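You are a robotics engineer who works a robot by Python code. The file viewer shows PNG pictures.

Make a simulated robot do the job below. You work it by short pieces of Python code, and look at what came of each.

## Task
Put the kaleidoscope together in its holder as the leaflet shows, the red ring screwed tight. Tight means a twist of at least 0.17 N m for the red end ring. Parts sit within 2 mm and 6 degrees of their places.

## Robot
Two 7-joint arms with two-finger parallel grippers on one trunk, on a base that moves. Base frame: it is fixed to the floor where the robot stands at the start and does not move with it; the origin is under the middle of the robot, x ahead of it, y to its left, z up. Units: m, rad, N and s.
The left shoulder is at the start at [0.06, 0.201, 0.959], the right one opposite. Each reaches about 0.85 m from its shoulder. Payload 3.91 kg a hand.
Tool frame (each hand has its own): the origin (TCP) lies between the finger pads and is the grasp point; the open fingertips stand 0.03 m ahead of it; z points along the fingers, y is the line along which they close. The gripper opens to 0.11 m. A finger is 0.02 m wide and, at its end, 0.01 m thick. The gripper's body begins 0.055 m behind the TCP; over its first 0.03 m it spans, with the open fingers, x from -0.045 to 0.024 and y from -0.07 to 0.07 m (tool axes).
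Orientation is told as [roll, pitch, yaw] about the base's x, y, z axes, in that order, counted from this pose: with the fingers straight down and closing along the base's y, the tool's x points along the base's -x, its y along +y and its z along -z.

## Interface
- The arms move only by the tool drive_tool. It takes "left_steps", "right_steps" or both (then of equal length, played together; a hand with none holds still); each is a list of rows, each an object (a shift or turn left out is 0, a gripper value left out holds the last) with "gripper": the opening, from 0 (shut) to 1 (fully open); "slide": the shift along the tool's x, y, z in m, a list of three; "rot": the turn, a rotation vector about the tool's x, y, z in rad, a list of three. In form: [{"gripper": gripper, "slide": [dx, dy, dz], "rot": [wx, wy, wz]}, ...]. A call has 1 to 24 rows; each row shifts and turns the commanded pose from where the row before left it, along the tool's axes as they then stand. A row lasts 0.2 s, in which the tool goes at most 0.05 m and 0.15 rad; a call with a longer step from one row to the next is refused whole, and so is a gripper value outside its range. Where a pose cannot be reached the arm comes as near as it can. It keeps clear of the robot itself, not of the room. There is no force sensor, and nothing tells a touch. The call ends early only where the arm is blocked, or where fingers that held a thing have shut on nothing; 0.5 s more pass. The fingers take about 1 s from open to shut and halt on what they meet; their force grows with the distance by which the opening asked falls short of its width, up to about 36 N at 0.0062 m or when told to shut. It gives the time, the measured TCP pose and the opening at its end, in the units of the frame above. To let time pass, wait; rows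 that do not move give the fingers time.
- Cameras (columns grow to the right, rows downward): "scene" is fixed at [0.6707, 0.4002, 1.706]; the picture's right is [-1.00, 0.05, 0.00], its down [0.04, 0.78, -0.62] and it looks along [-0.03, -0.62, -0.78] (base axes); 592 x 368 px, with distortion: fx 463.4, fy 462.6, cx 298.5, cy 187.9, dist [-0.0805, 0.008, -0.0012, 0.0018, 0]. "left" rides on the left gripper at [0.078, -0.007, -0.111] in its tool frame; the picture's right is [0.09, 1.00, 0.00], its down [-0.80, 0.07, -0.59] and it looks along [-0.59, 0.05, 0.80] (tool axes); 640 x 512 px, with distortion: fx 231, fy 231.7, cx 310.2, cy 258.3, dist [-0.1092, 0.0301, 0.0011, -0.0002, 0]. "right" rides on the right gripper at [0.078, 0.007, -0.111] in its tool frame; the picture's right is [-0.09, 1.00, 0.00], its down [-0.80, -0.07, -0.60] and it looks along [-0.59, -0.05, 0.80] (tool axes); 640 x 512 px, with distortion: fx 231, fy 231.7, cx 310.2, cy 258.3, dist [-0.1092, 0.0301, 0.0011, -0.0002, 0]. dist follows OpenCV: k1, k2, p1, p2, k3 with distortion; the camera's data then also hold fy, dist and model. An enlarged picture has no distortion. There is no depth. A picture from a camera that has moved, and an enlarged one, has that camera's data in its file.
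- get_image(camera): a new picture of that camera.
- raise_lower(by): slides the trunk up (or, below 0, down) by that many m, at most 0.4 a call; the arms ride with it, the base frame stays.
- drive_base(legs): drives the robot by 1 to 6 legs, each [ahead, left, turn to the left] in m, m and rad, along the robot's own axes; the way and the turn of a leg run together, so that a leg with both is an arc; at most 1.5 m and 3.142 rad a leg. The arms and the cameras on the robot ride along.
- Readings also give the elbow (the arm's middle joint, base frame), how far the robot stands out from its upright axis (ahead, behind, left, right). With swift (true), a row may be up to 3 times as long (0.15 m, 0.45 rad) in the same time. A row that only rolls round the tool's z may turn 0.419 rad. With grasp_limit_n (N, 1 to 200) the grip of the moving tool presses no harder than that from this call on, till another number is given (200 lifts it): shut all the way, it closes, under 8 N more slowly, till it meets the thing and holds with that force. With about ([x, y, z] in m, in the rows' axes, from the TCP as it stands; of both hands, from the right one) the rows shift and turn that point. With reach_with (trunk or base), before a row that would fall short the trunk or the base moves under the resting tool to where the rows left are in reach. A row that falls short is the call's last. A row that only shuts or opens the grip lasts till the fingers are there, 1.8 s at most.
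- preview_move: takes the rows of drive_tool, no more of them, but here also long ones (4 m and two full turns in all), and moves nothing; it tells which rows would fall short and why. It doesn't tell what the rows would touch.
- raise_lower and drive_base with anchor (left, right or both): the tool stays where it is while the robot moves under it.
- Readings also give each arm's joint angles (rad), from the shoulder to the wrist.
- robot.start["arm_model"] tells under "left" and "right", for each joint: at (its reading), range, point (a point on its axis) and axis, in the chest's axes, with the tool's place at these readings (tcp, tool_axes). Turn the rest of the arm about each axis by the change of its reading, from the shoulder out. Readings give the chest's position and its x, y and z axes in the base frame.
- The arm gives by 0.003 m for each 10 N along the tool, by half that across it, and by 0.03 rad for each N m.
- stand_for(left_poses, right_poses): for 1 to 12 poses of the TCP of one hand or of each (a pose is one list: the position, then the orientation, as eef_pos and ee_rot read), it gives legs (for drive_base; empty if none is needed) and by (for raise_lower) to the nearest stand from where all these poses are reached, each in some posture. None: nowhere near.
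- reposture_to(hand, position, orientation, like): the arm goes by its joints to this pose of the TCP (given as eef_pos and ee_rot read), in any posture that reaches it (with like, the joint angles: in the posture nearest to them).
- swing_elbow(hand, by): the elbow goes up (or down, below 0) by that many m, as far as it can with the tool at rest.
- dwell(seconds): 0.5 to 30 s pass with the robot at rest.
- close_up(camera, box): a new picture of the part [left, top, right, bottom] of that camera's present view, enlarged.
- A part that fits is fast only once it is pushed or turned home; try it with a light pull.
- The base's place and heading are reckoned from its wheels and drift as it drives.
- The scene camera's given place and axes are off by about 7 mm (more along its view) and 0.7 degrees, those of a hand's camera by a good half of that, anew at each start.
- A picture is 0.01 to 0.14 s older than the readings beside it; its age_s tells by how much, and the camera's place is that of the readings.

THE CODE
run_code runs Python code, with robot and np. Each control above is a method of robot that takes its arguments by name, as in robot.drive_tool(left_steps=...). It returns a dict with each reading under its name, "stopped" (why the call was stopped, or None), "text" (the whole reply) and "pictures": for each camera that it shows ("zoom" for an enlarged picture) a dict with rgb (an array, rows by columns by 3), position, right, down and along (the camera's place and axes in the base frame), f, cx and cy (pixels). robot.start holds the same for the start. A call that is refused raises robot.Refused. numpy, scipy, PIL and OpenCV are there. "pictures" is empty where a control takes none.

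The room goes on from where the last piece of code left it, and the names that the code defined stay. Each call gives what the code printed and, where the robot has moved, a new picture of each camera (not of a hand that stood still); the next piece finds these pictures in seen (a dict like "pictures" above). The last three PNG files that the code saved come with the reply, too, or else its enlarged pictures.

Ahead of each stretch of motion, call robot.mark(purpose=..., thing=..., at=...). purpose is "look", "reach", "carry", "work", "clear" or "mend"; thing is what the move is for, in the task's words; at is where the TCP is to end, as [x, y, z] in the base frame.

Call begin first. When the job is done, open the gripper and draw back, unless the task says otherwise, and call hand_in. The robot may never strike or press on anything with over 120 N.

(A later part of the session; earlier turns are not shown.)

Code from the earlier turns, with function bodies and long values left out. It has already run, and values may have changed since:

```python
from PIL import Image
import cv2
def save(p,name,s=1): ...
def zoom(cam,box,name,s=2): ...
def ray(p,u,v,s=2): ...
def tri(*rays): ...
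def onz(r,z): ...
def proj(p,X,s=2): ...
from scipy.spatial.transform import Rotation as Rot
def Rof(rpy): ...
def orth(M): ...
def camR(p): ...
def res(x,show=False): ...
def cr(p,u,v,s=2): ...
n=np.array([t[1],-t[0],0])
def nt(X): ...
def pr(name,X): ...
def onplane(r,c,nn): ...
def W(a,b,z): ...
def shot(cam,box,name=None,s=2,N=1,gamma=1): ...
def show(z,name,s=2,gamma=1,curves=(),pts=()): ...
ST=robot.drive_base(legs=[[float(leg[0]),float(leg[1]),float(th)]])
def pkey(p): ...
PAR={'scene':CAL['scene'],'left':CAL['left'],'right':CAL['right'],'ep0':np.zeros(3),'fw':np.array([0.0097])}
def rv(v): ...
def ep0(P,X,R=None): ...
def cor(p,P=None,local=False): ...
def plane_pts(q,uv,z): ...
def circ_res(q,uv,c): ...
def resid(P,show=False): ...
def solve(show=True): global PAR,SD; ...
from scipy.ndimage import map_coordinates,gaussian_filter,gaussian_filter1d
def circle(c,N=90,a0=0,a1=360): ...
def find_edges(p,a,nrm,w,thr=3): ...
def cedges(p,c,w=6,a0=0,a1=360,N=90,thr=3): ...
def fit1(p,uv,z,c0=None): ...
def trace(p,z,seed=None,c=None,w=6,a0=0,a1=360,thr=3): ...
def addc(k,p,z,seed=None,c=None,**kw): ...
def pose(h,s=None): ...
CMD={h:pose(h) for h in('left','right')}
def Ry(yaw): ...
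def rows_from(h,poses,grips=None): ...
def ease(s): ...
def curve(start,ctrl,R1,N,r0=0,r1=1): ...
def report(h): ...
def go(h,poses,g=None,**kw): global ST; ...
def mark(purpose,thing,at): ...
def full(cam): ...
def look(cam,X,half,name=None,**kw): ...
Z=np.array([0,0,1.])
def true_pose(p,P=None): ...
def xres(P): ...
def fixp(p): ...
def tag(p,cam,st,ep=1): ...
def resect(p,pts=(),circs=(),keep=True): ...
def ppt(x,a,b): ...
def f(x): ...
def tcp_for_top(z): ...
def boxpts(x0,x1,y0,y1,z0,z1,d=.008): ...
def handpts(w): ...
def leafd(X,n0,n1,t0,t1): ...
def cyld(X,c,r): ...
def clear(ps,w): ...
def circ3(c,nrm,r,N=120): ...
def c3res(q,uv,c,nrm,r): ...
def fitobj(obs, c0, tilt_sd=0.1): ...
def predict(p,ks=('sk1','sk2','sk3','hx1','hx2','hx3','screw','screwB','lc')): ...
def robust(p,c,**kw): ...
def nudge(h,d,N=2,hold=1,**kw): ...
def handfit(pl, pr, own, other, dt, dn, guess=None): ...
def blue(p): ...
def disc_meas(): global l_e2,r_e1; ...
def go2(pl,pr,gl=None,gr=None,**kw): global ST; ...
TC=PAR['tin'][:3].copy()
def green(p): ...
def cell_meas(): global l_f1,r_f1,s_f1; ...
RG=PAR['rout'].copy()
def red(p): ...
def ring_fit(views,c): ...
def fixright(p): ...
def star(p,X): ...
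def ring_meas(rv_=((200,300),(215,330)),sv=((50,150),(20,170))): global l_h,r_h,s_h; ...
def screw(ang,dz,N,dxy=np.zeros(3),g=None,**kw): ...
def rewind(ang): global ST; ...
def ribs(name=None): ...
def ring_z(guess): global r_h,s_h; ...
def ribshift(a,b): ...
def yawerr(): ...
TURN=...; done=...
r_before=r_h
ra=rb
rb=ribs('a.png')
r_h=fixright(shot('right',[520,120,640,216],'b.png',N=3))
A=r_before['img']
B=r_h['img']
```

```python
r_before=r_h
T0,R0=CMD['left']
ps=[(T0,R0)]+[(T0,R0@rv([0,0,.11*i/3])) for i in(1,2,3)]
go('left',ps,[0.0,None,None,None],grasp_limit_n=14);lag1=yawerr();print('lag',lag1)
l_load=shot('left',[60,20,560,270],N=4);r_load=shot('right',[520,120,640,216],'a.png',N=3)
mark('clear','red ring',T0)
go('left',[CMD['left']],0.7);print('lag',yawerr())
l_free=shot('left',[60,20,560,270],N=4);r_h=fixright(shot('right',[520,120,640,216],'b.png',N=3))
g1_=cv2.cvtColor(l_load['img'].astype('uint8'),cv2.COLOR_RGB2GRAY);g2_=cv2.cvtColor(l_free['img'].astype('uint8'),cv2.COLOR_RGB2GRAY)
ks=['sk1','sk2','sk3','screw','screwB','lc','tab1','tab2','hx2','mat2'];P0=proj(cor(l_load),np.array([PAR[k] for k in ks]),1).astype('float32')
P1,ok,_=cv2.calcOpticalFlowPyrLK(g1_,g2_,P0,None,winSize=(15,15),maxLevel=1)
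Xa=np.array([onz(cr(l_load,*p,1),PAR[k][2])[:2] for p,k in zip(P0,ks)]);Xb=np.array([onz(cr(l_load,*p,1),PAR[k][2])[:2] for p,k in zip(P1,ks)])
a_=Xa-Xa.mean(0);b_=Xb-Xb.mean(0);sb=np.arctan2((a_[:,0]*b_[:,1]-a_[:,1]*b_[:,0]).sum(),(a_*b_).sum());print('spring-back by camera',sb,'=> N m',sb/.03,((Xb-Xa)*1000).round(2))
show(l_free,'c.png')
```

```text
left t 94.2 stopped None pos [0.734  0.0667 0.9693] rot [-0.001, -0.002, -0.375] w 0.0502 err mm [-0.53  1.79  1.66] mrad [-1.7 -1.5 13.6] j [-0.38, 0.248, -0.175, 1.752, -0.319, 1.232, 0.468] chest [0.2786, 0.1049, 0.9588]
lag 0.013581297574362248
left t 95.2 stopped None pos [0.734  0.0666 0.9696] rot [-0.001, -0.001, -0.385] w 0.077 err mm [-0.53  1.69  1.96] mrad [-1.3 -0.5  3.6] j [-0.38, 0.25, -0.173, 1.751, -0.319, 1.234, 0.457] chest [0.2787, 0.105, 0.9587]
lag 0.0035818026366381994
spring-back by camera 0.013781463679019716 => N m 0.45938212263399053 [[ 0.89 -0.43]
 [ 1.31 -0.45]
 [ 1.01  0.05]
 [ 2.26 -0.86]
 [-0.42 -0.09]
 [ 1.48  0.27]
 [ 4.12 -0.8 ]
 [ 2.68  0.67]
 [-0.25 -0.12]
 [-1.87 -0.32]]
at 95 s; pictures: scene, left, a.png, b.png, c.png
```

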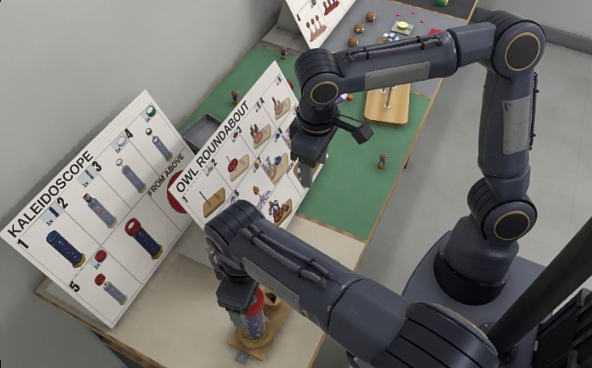

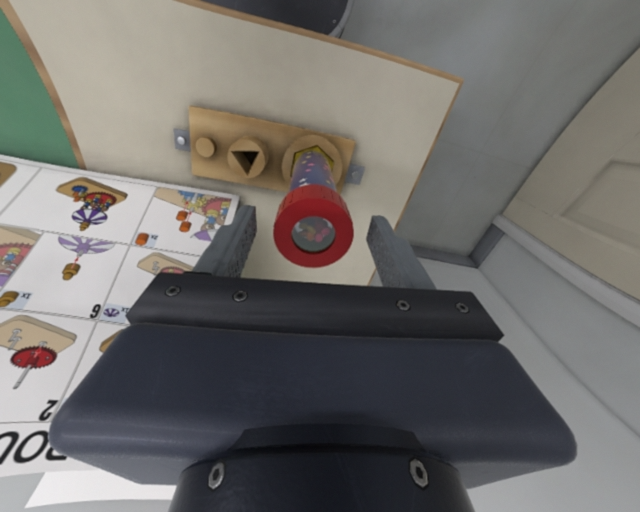

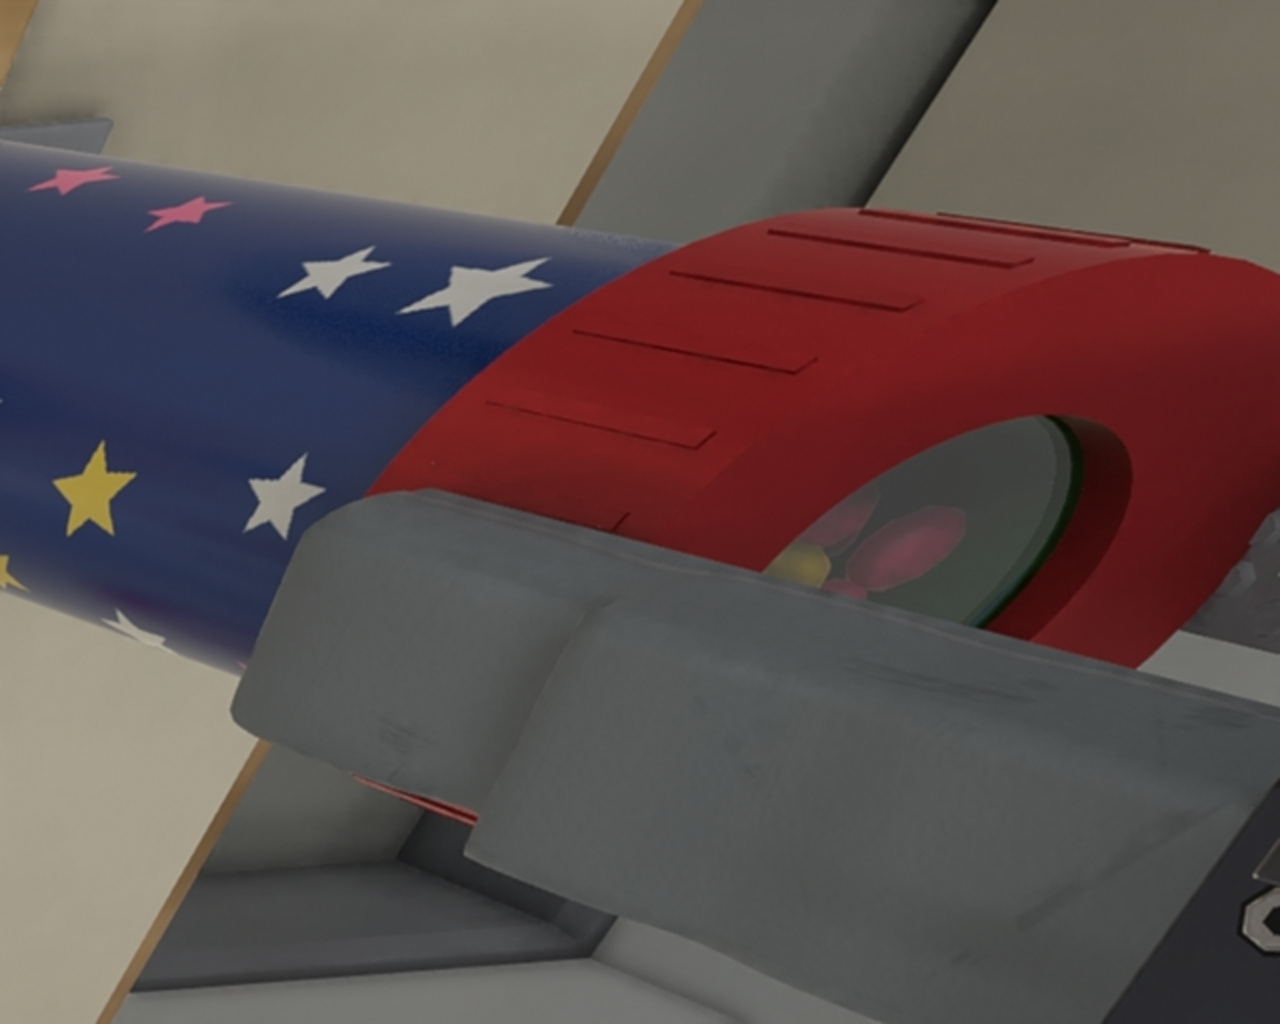

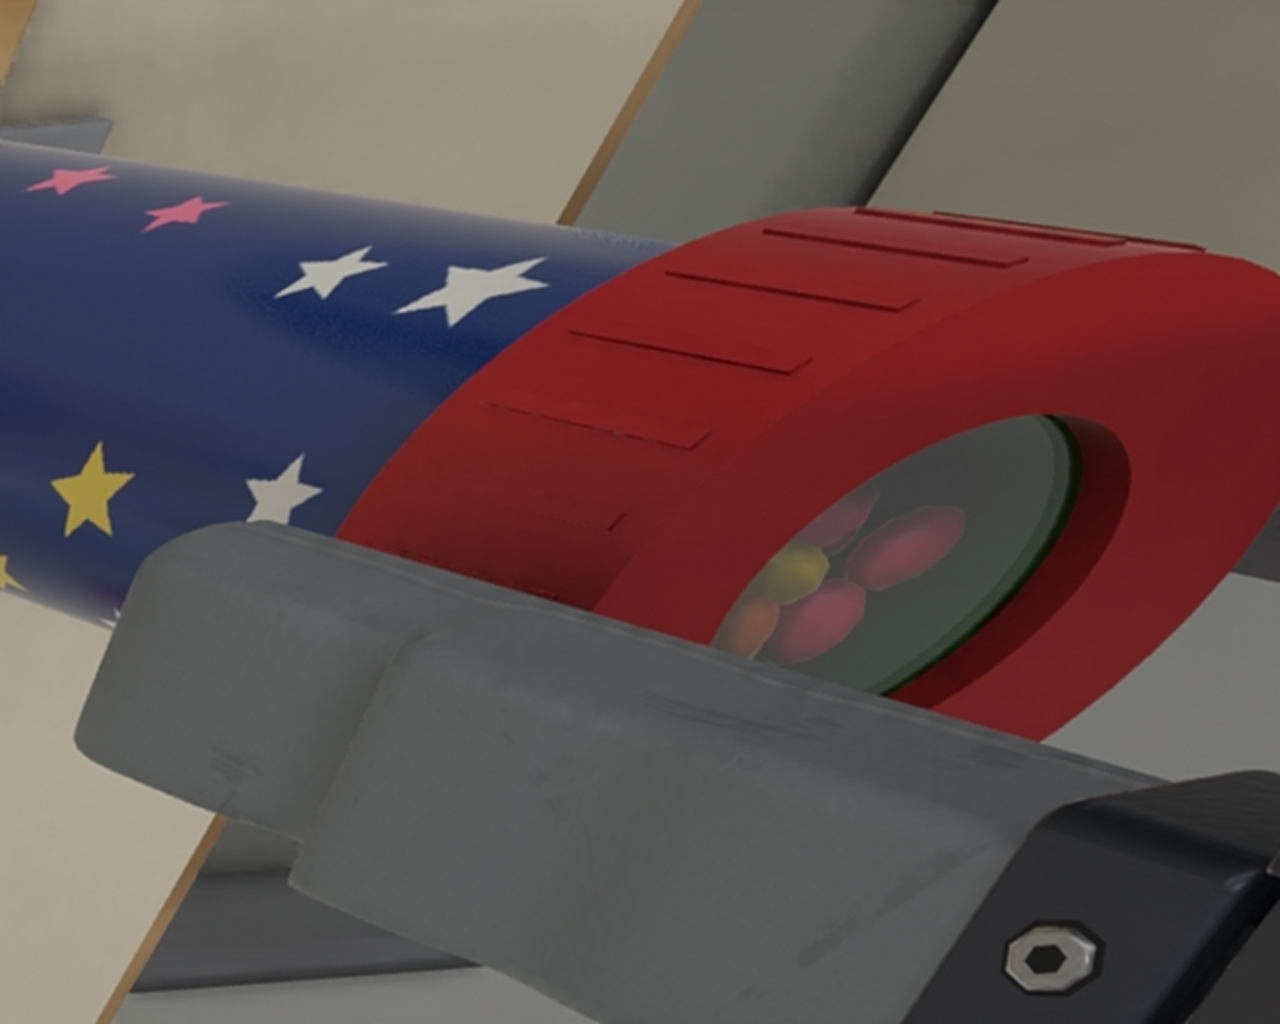

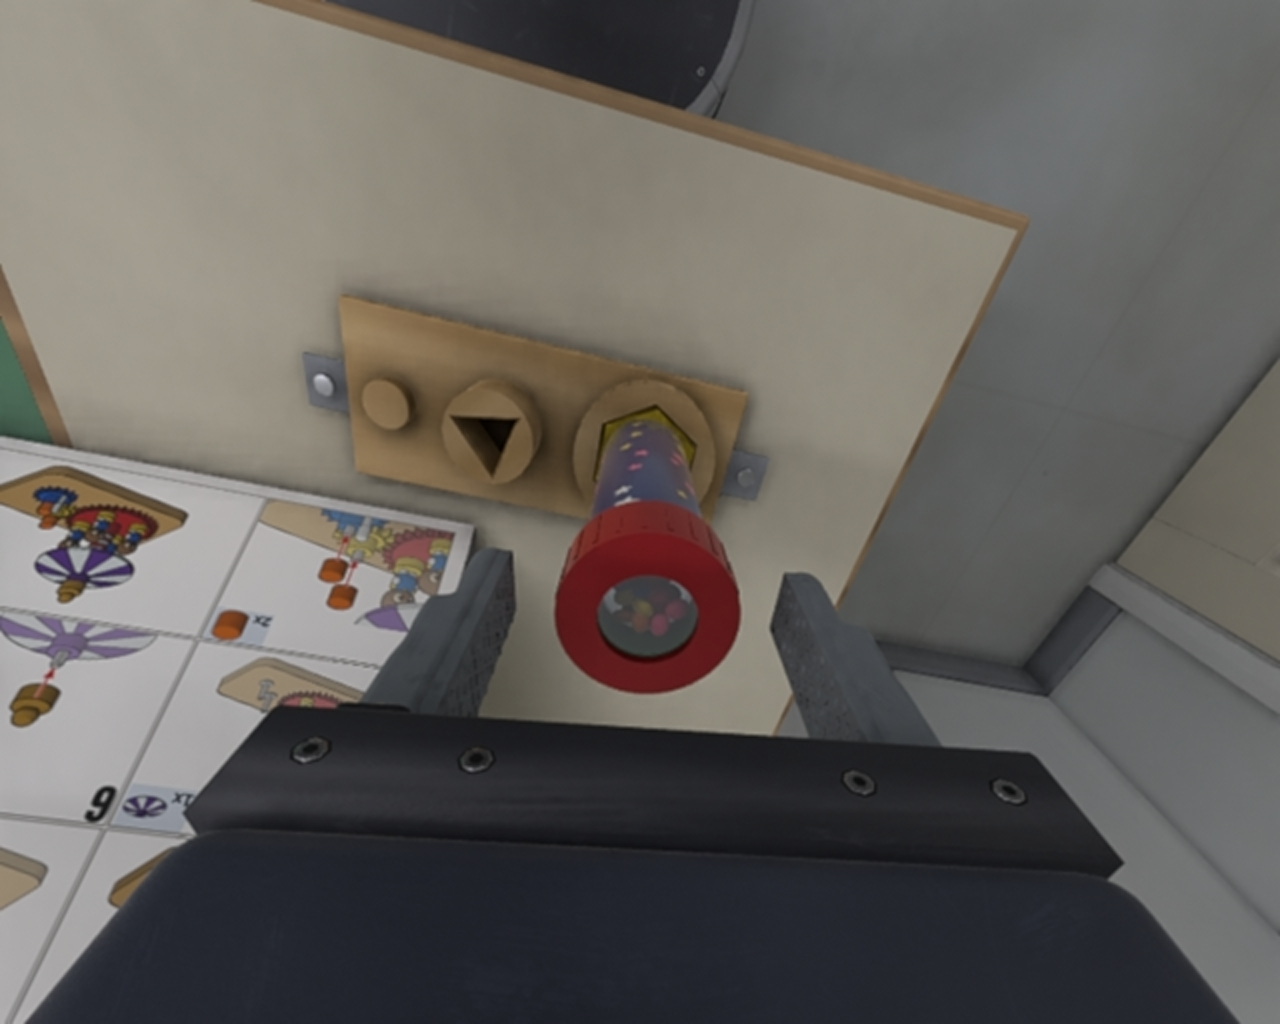

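```python
T0,R0=CMD['left'];g=T0+Z*.125-n*.03
mark('clear','red ring',g)
go('left',curve(CMD['left'],[T0+Z*.08,g],R0,6),1.0)
x=ring_z(.014)
show(r_h,'a.png');sf=shot('scene',[165,250,325,368],'b.png',N=2);look('left',TC,60,'c.png')
print(ST['right_gripper_width'],ST['left_gripper_width'])
```

```text
left t 96.9 stopped None pos [0.7067 0.0824 1.0924] rot [-0.001, -0.001, -0.385] w 0.11 err mm [-1.53  3.06 -0.24] mrad [-1.3 -0.5  3.6] j [-0.473, 0.112, -0.11, 1.524, -0.316, 1.628, 0.49] chest [0.2786, 0.105, 0.9587]
obj [735.1   65.54 955.25  -3.25  -0.82] sd [0.05 0.03 0.06 1.85 1.4 ] cost 24.9
obj [735.11  65.54 955.25  -3.14  -0.75] sd [0.04 0.03 0.06 1.84 1.4 ] cost 25.0
obj [735.11  65.55 955.24  -3.43  -0.71] sd [0.04 0.03 0.06 1.84 1.4 ] cost 25.8
ring n,t,z [ 0.0071 -0.1905 13.85  ]
0.0547 0.11
at 97 s; pictures: scene, left, a.png, b.png, c.png
```

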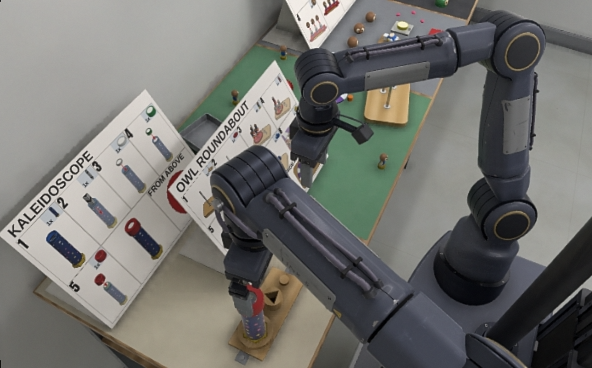

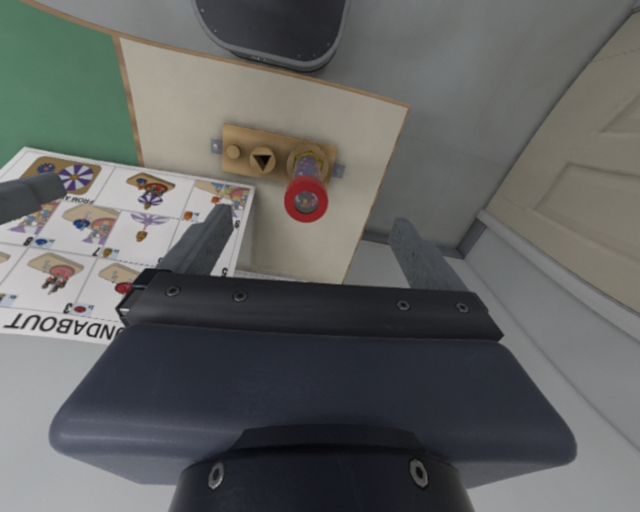

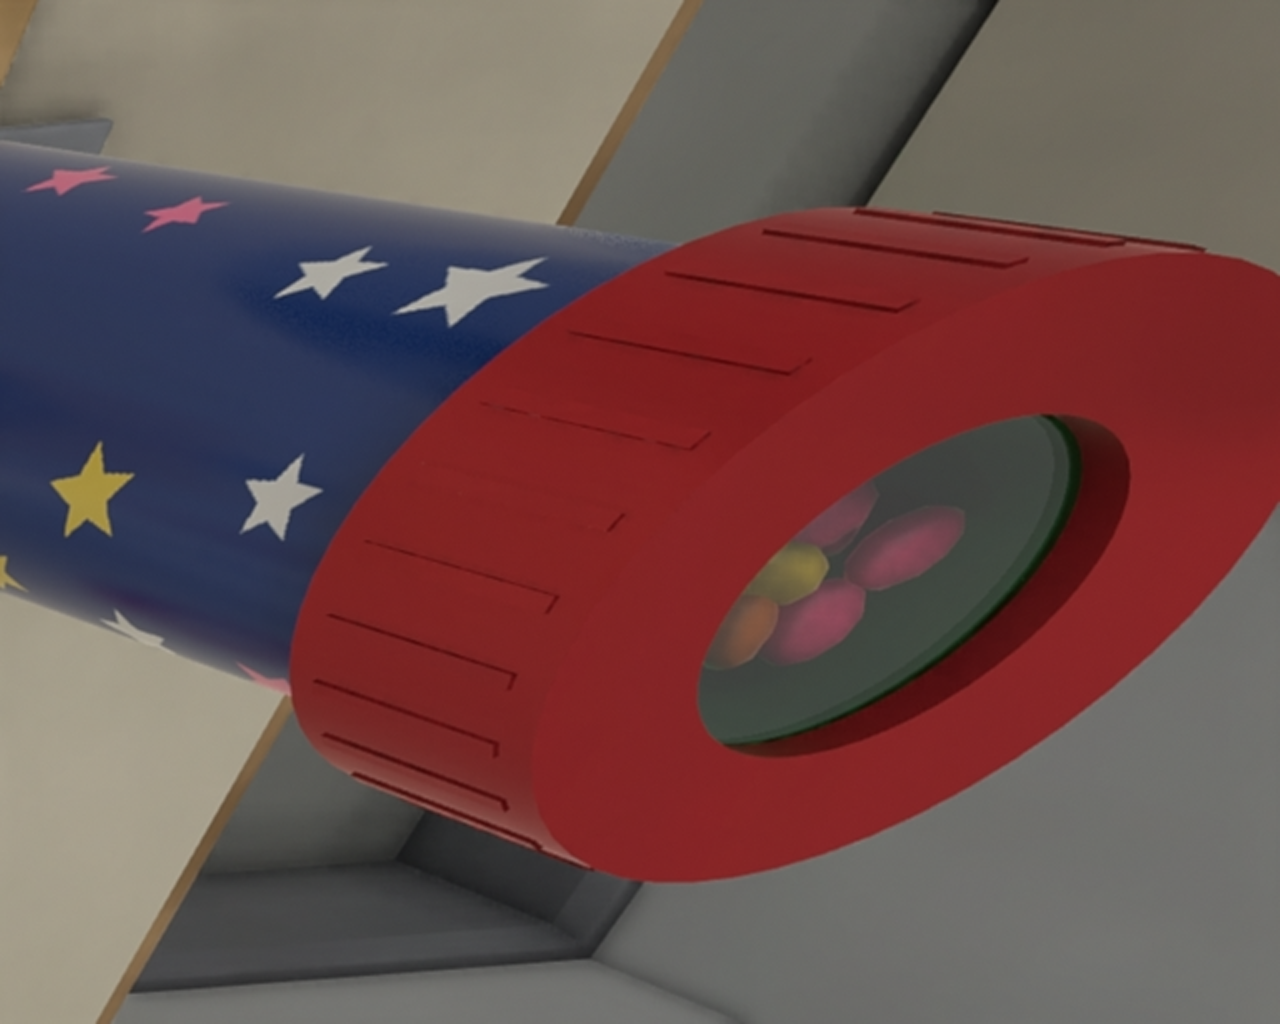

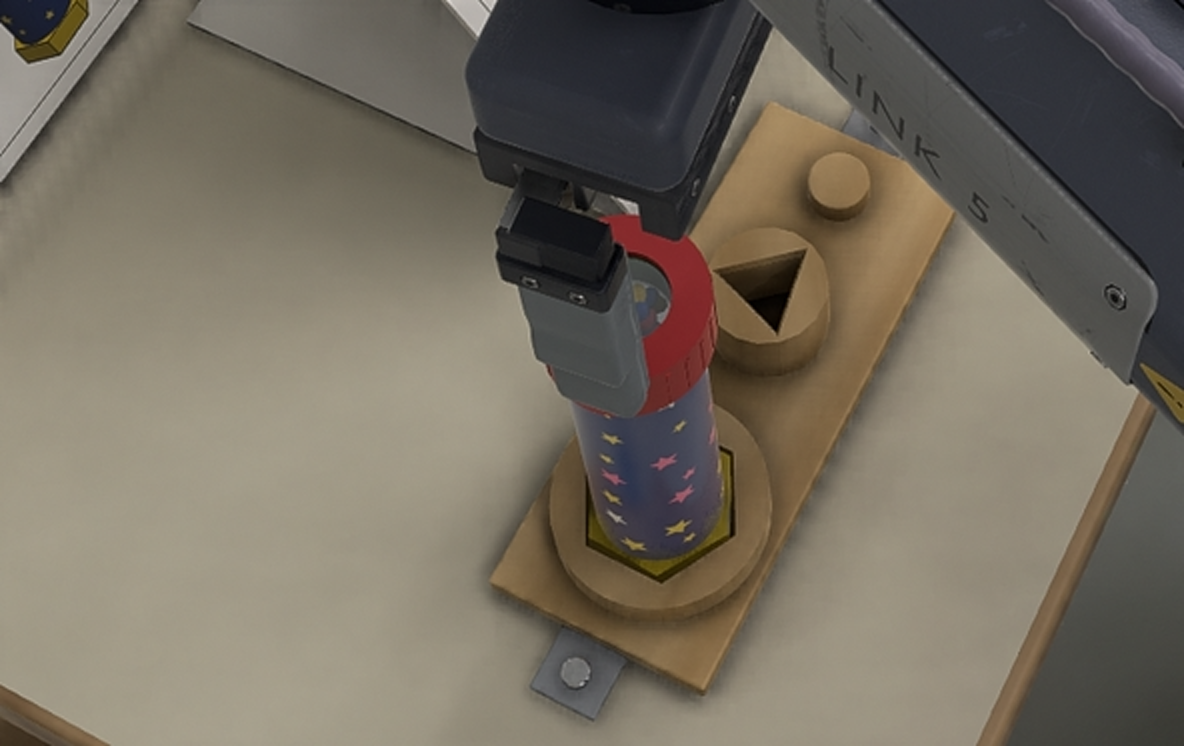

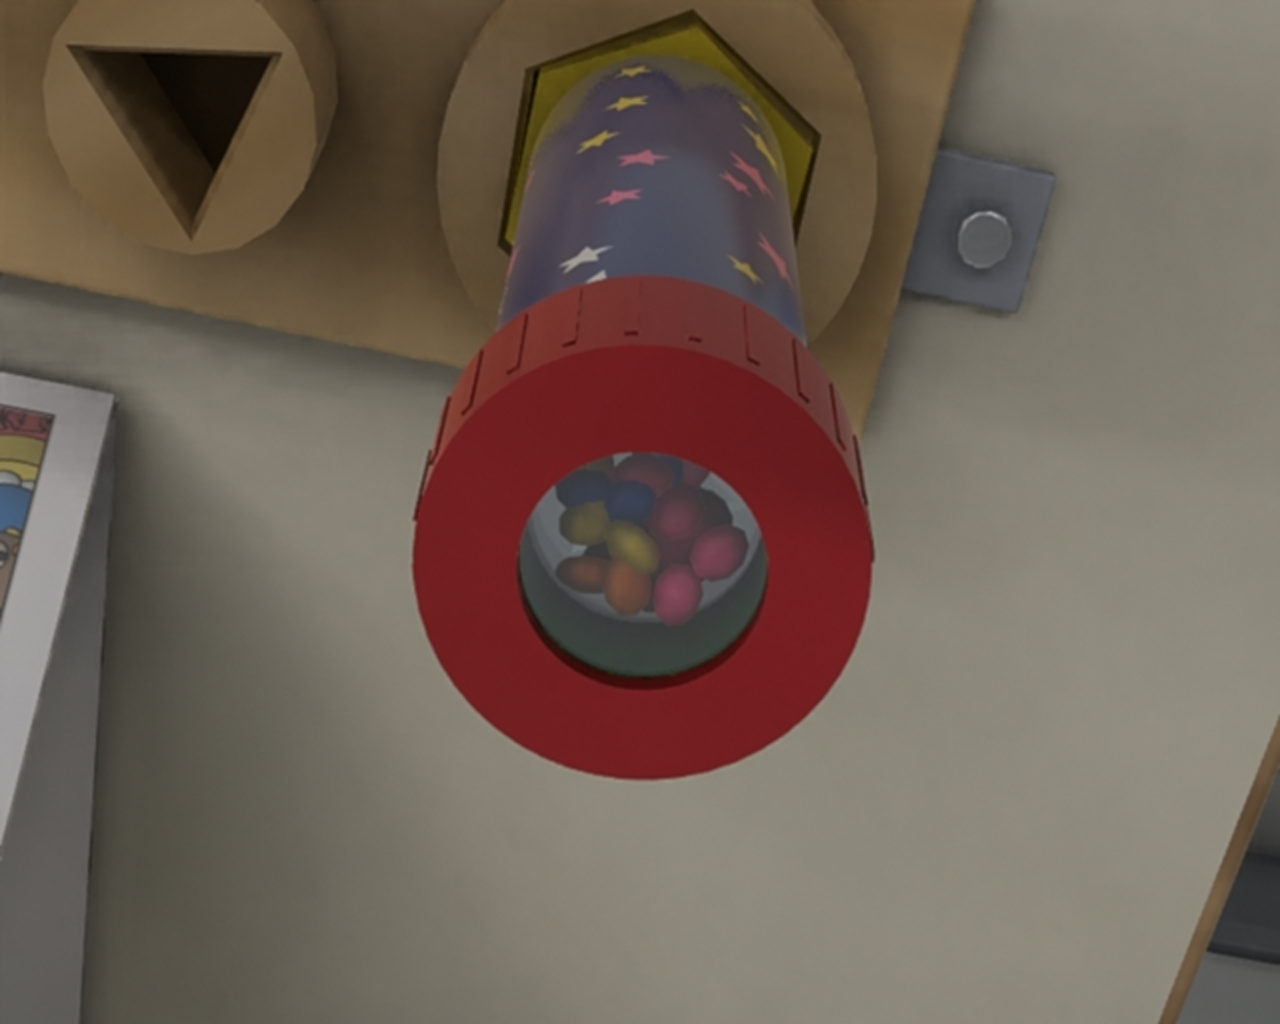

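Request:
hand_in()

```text
Handed in.
```

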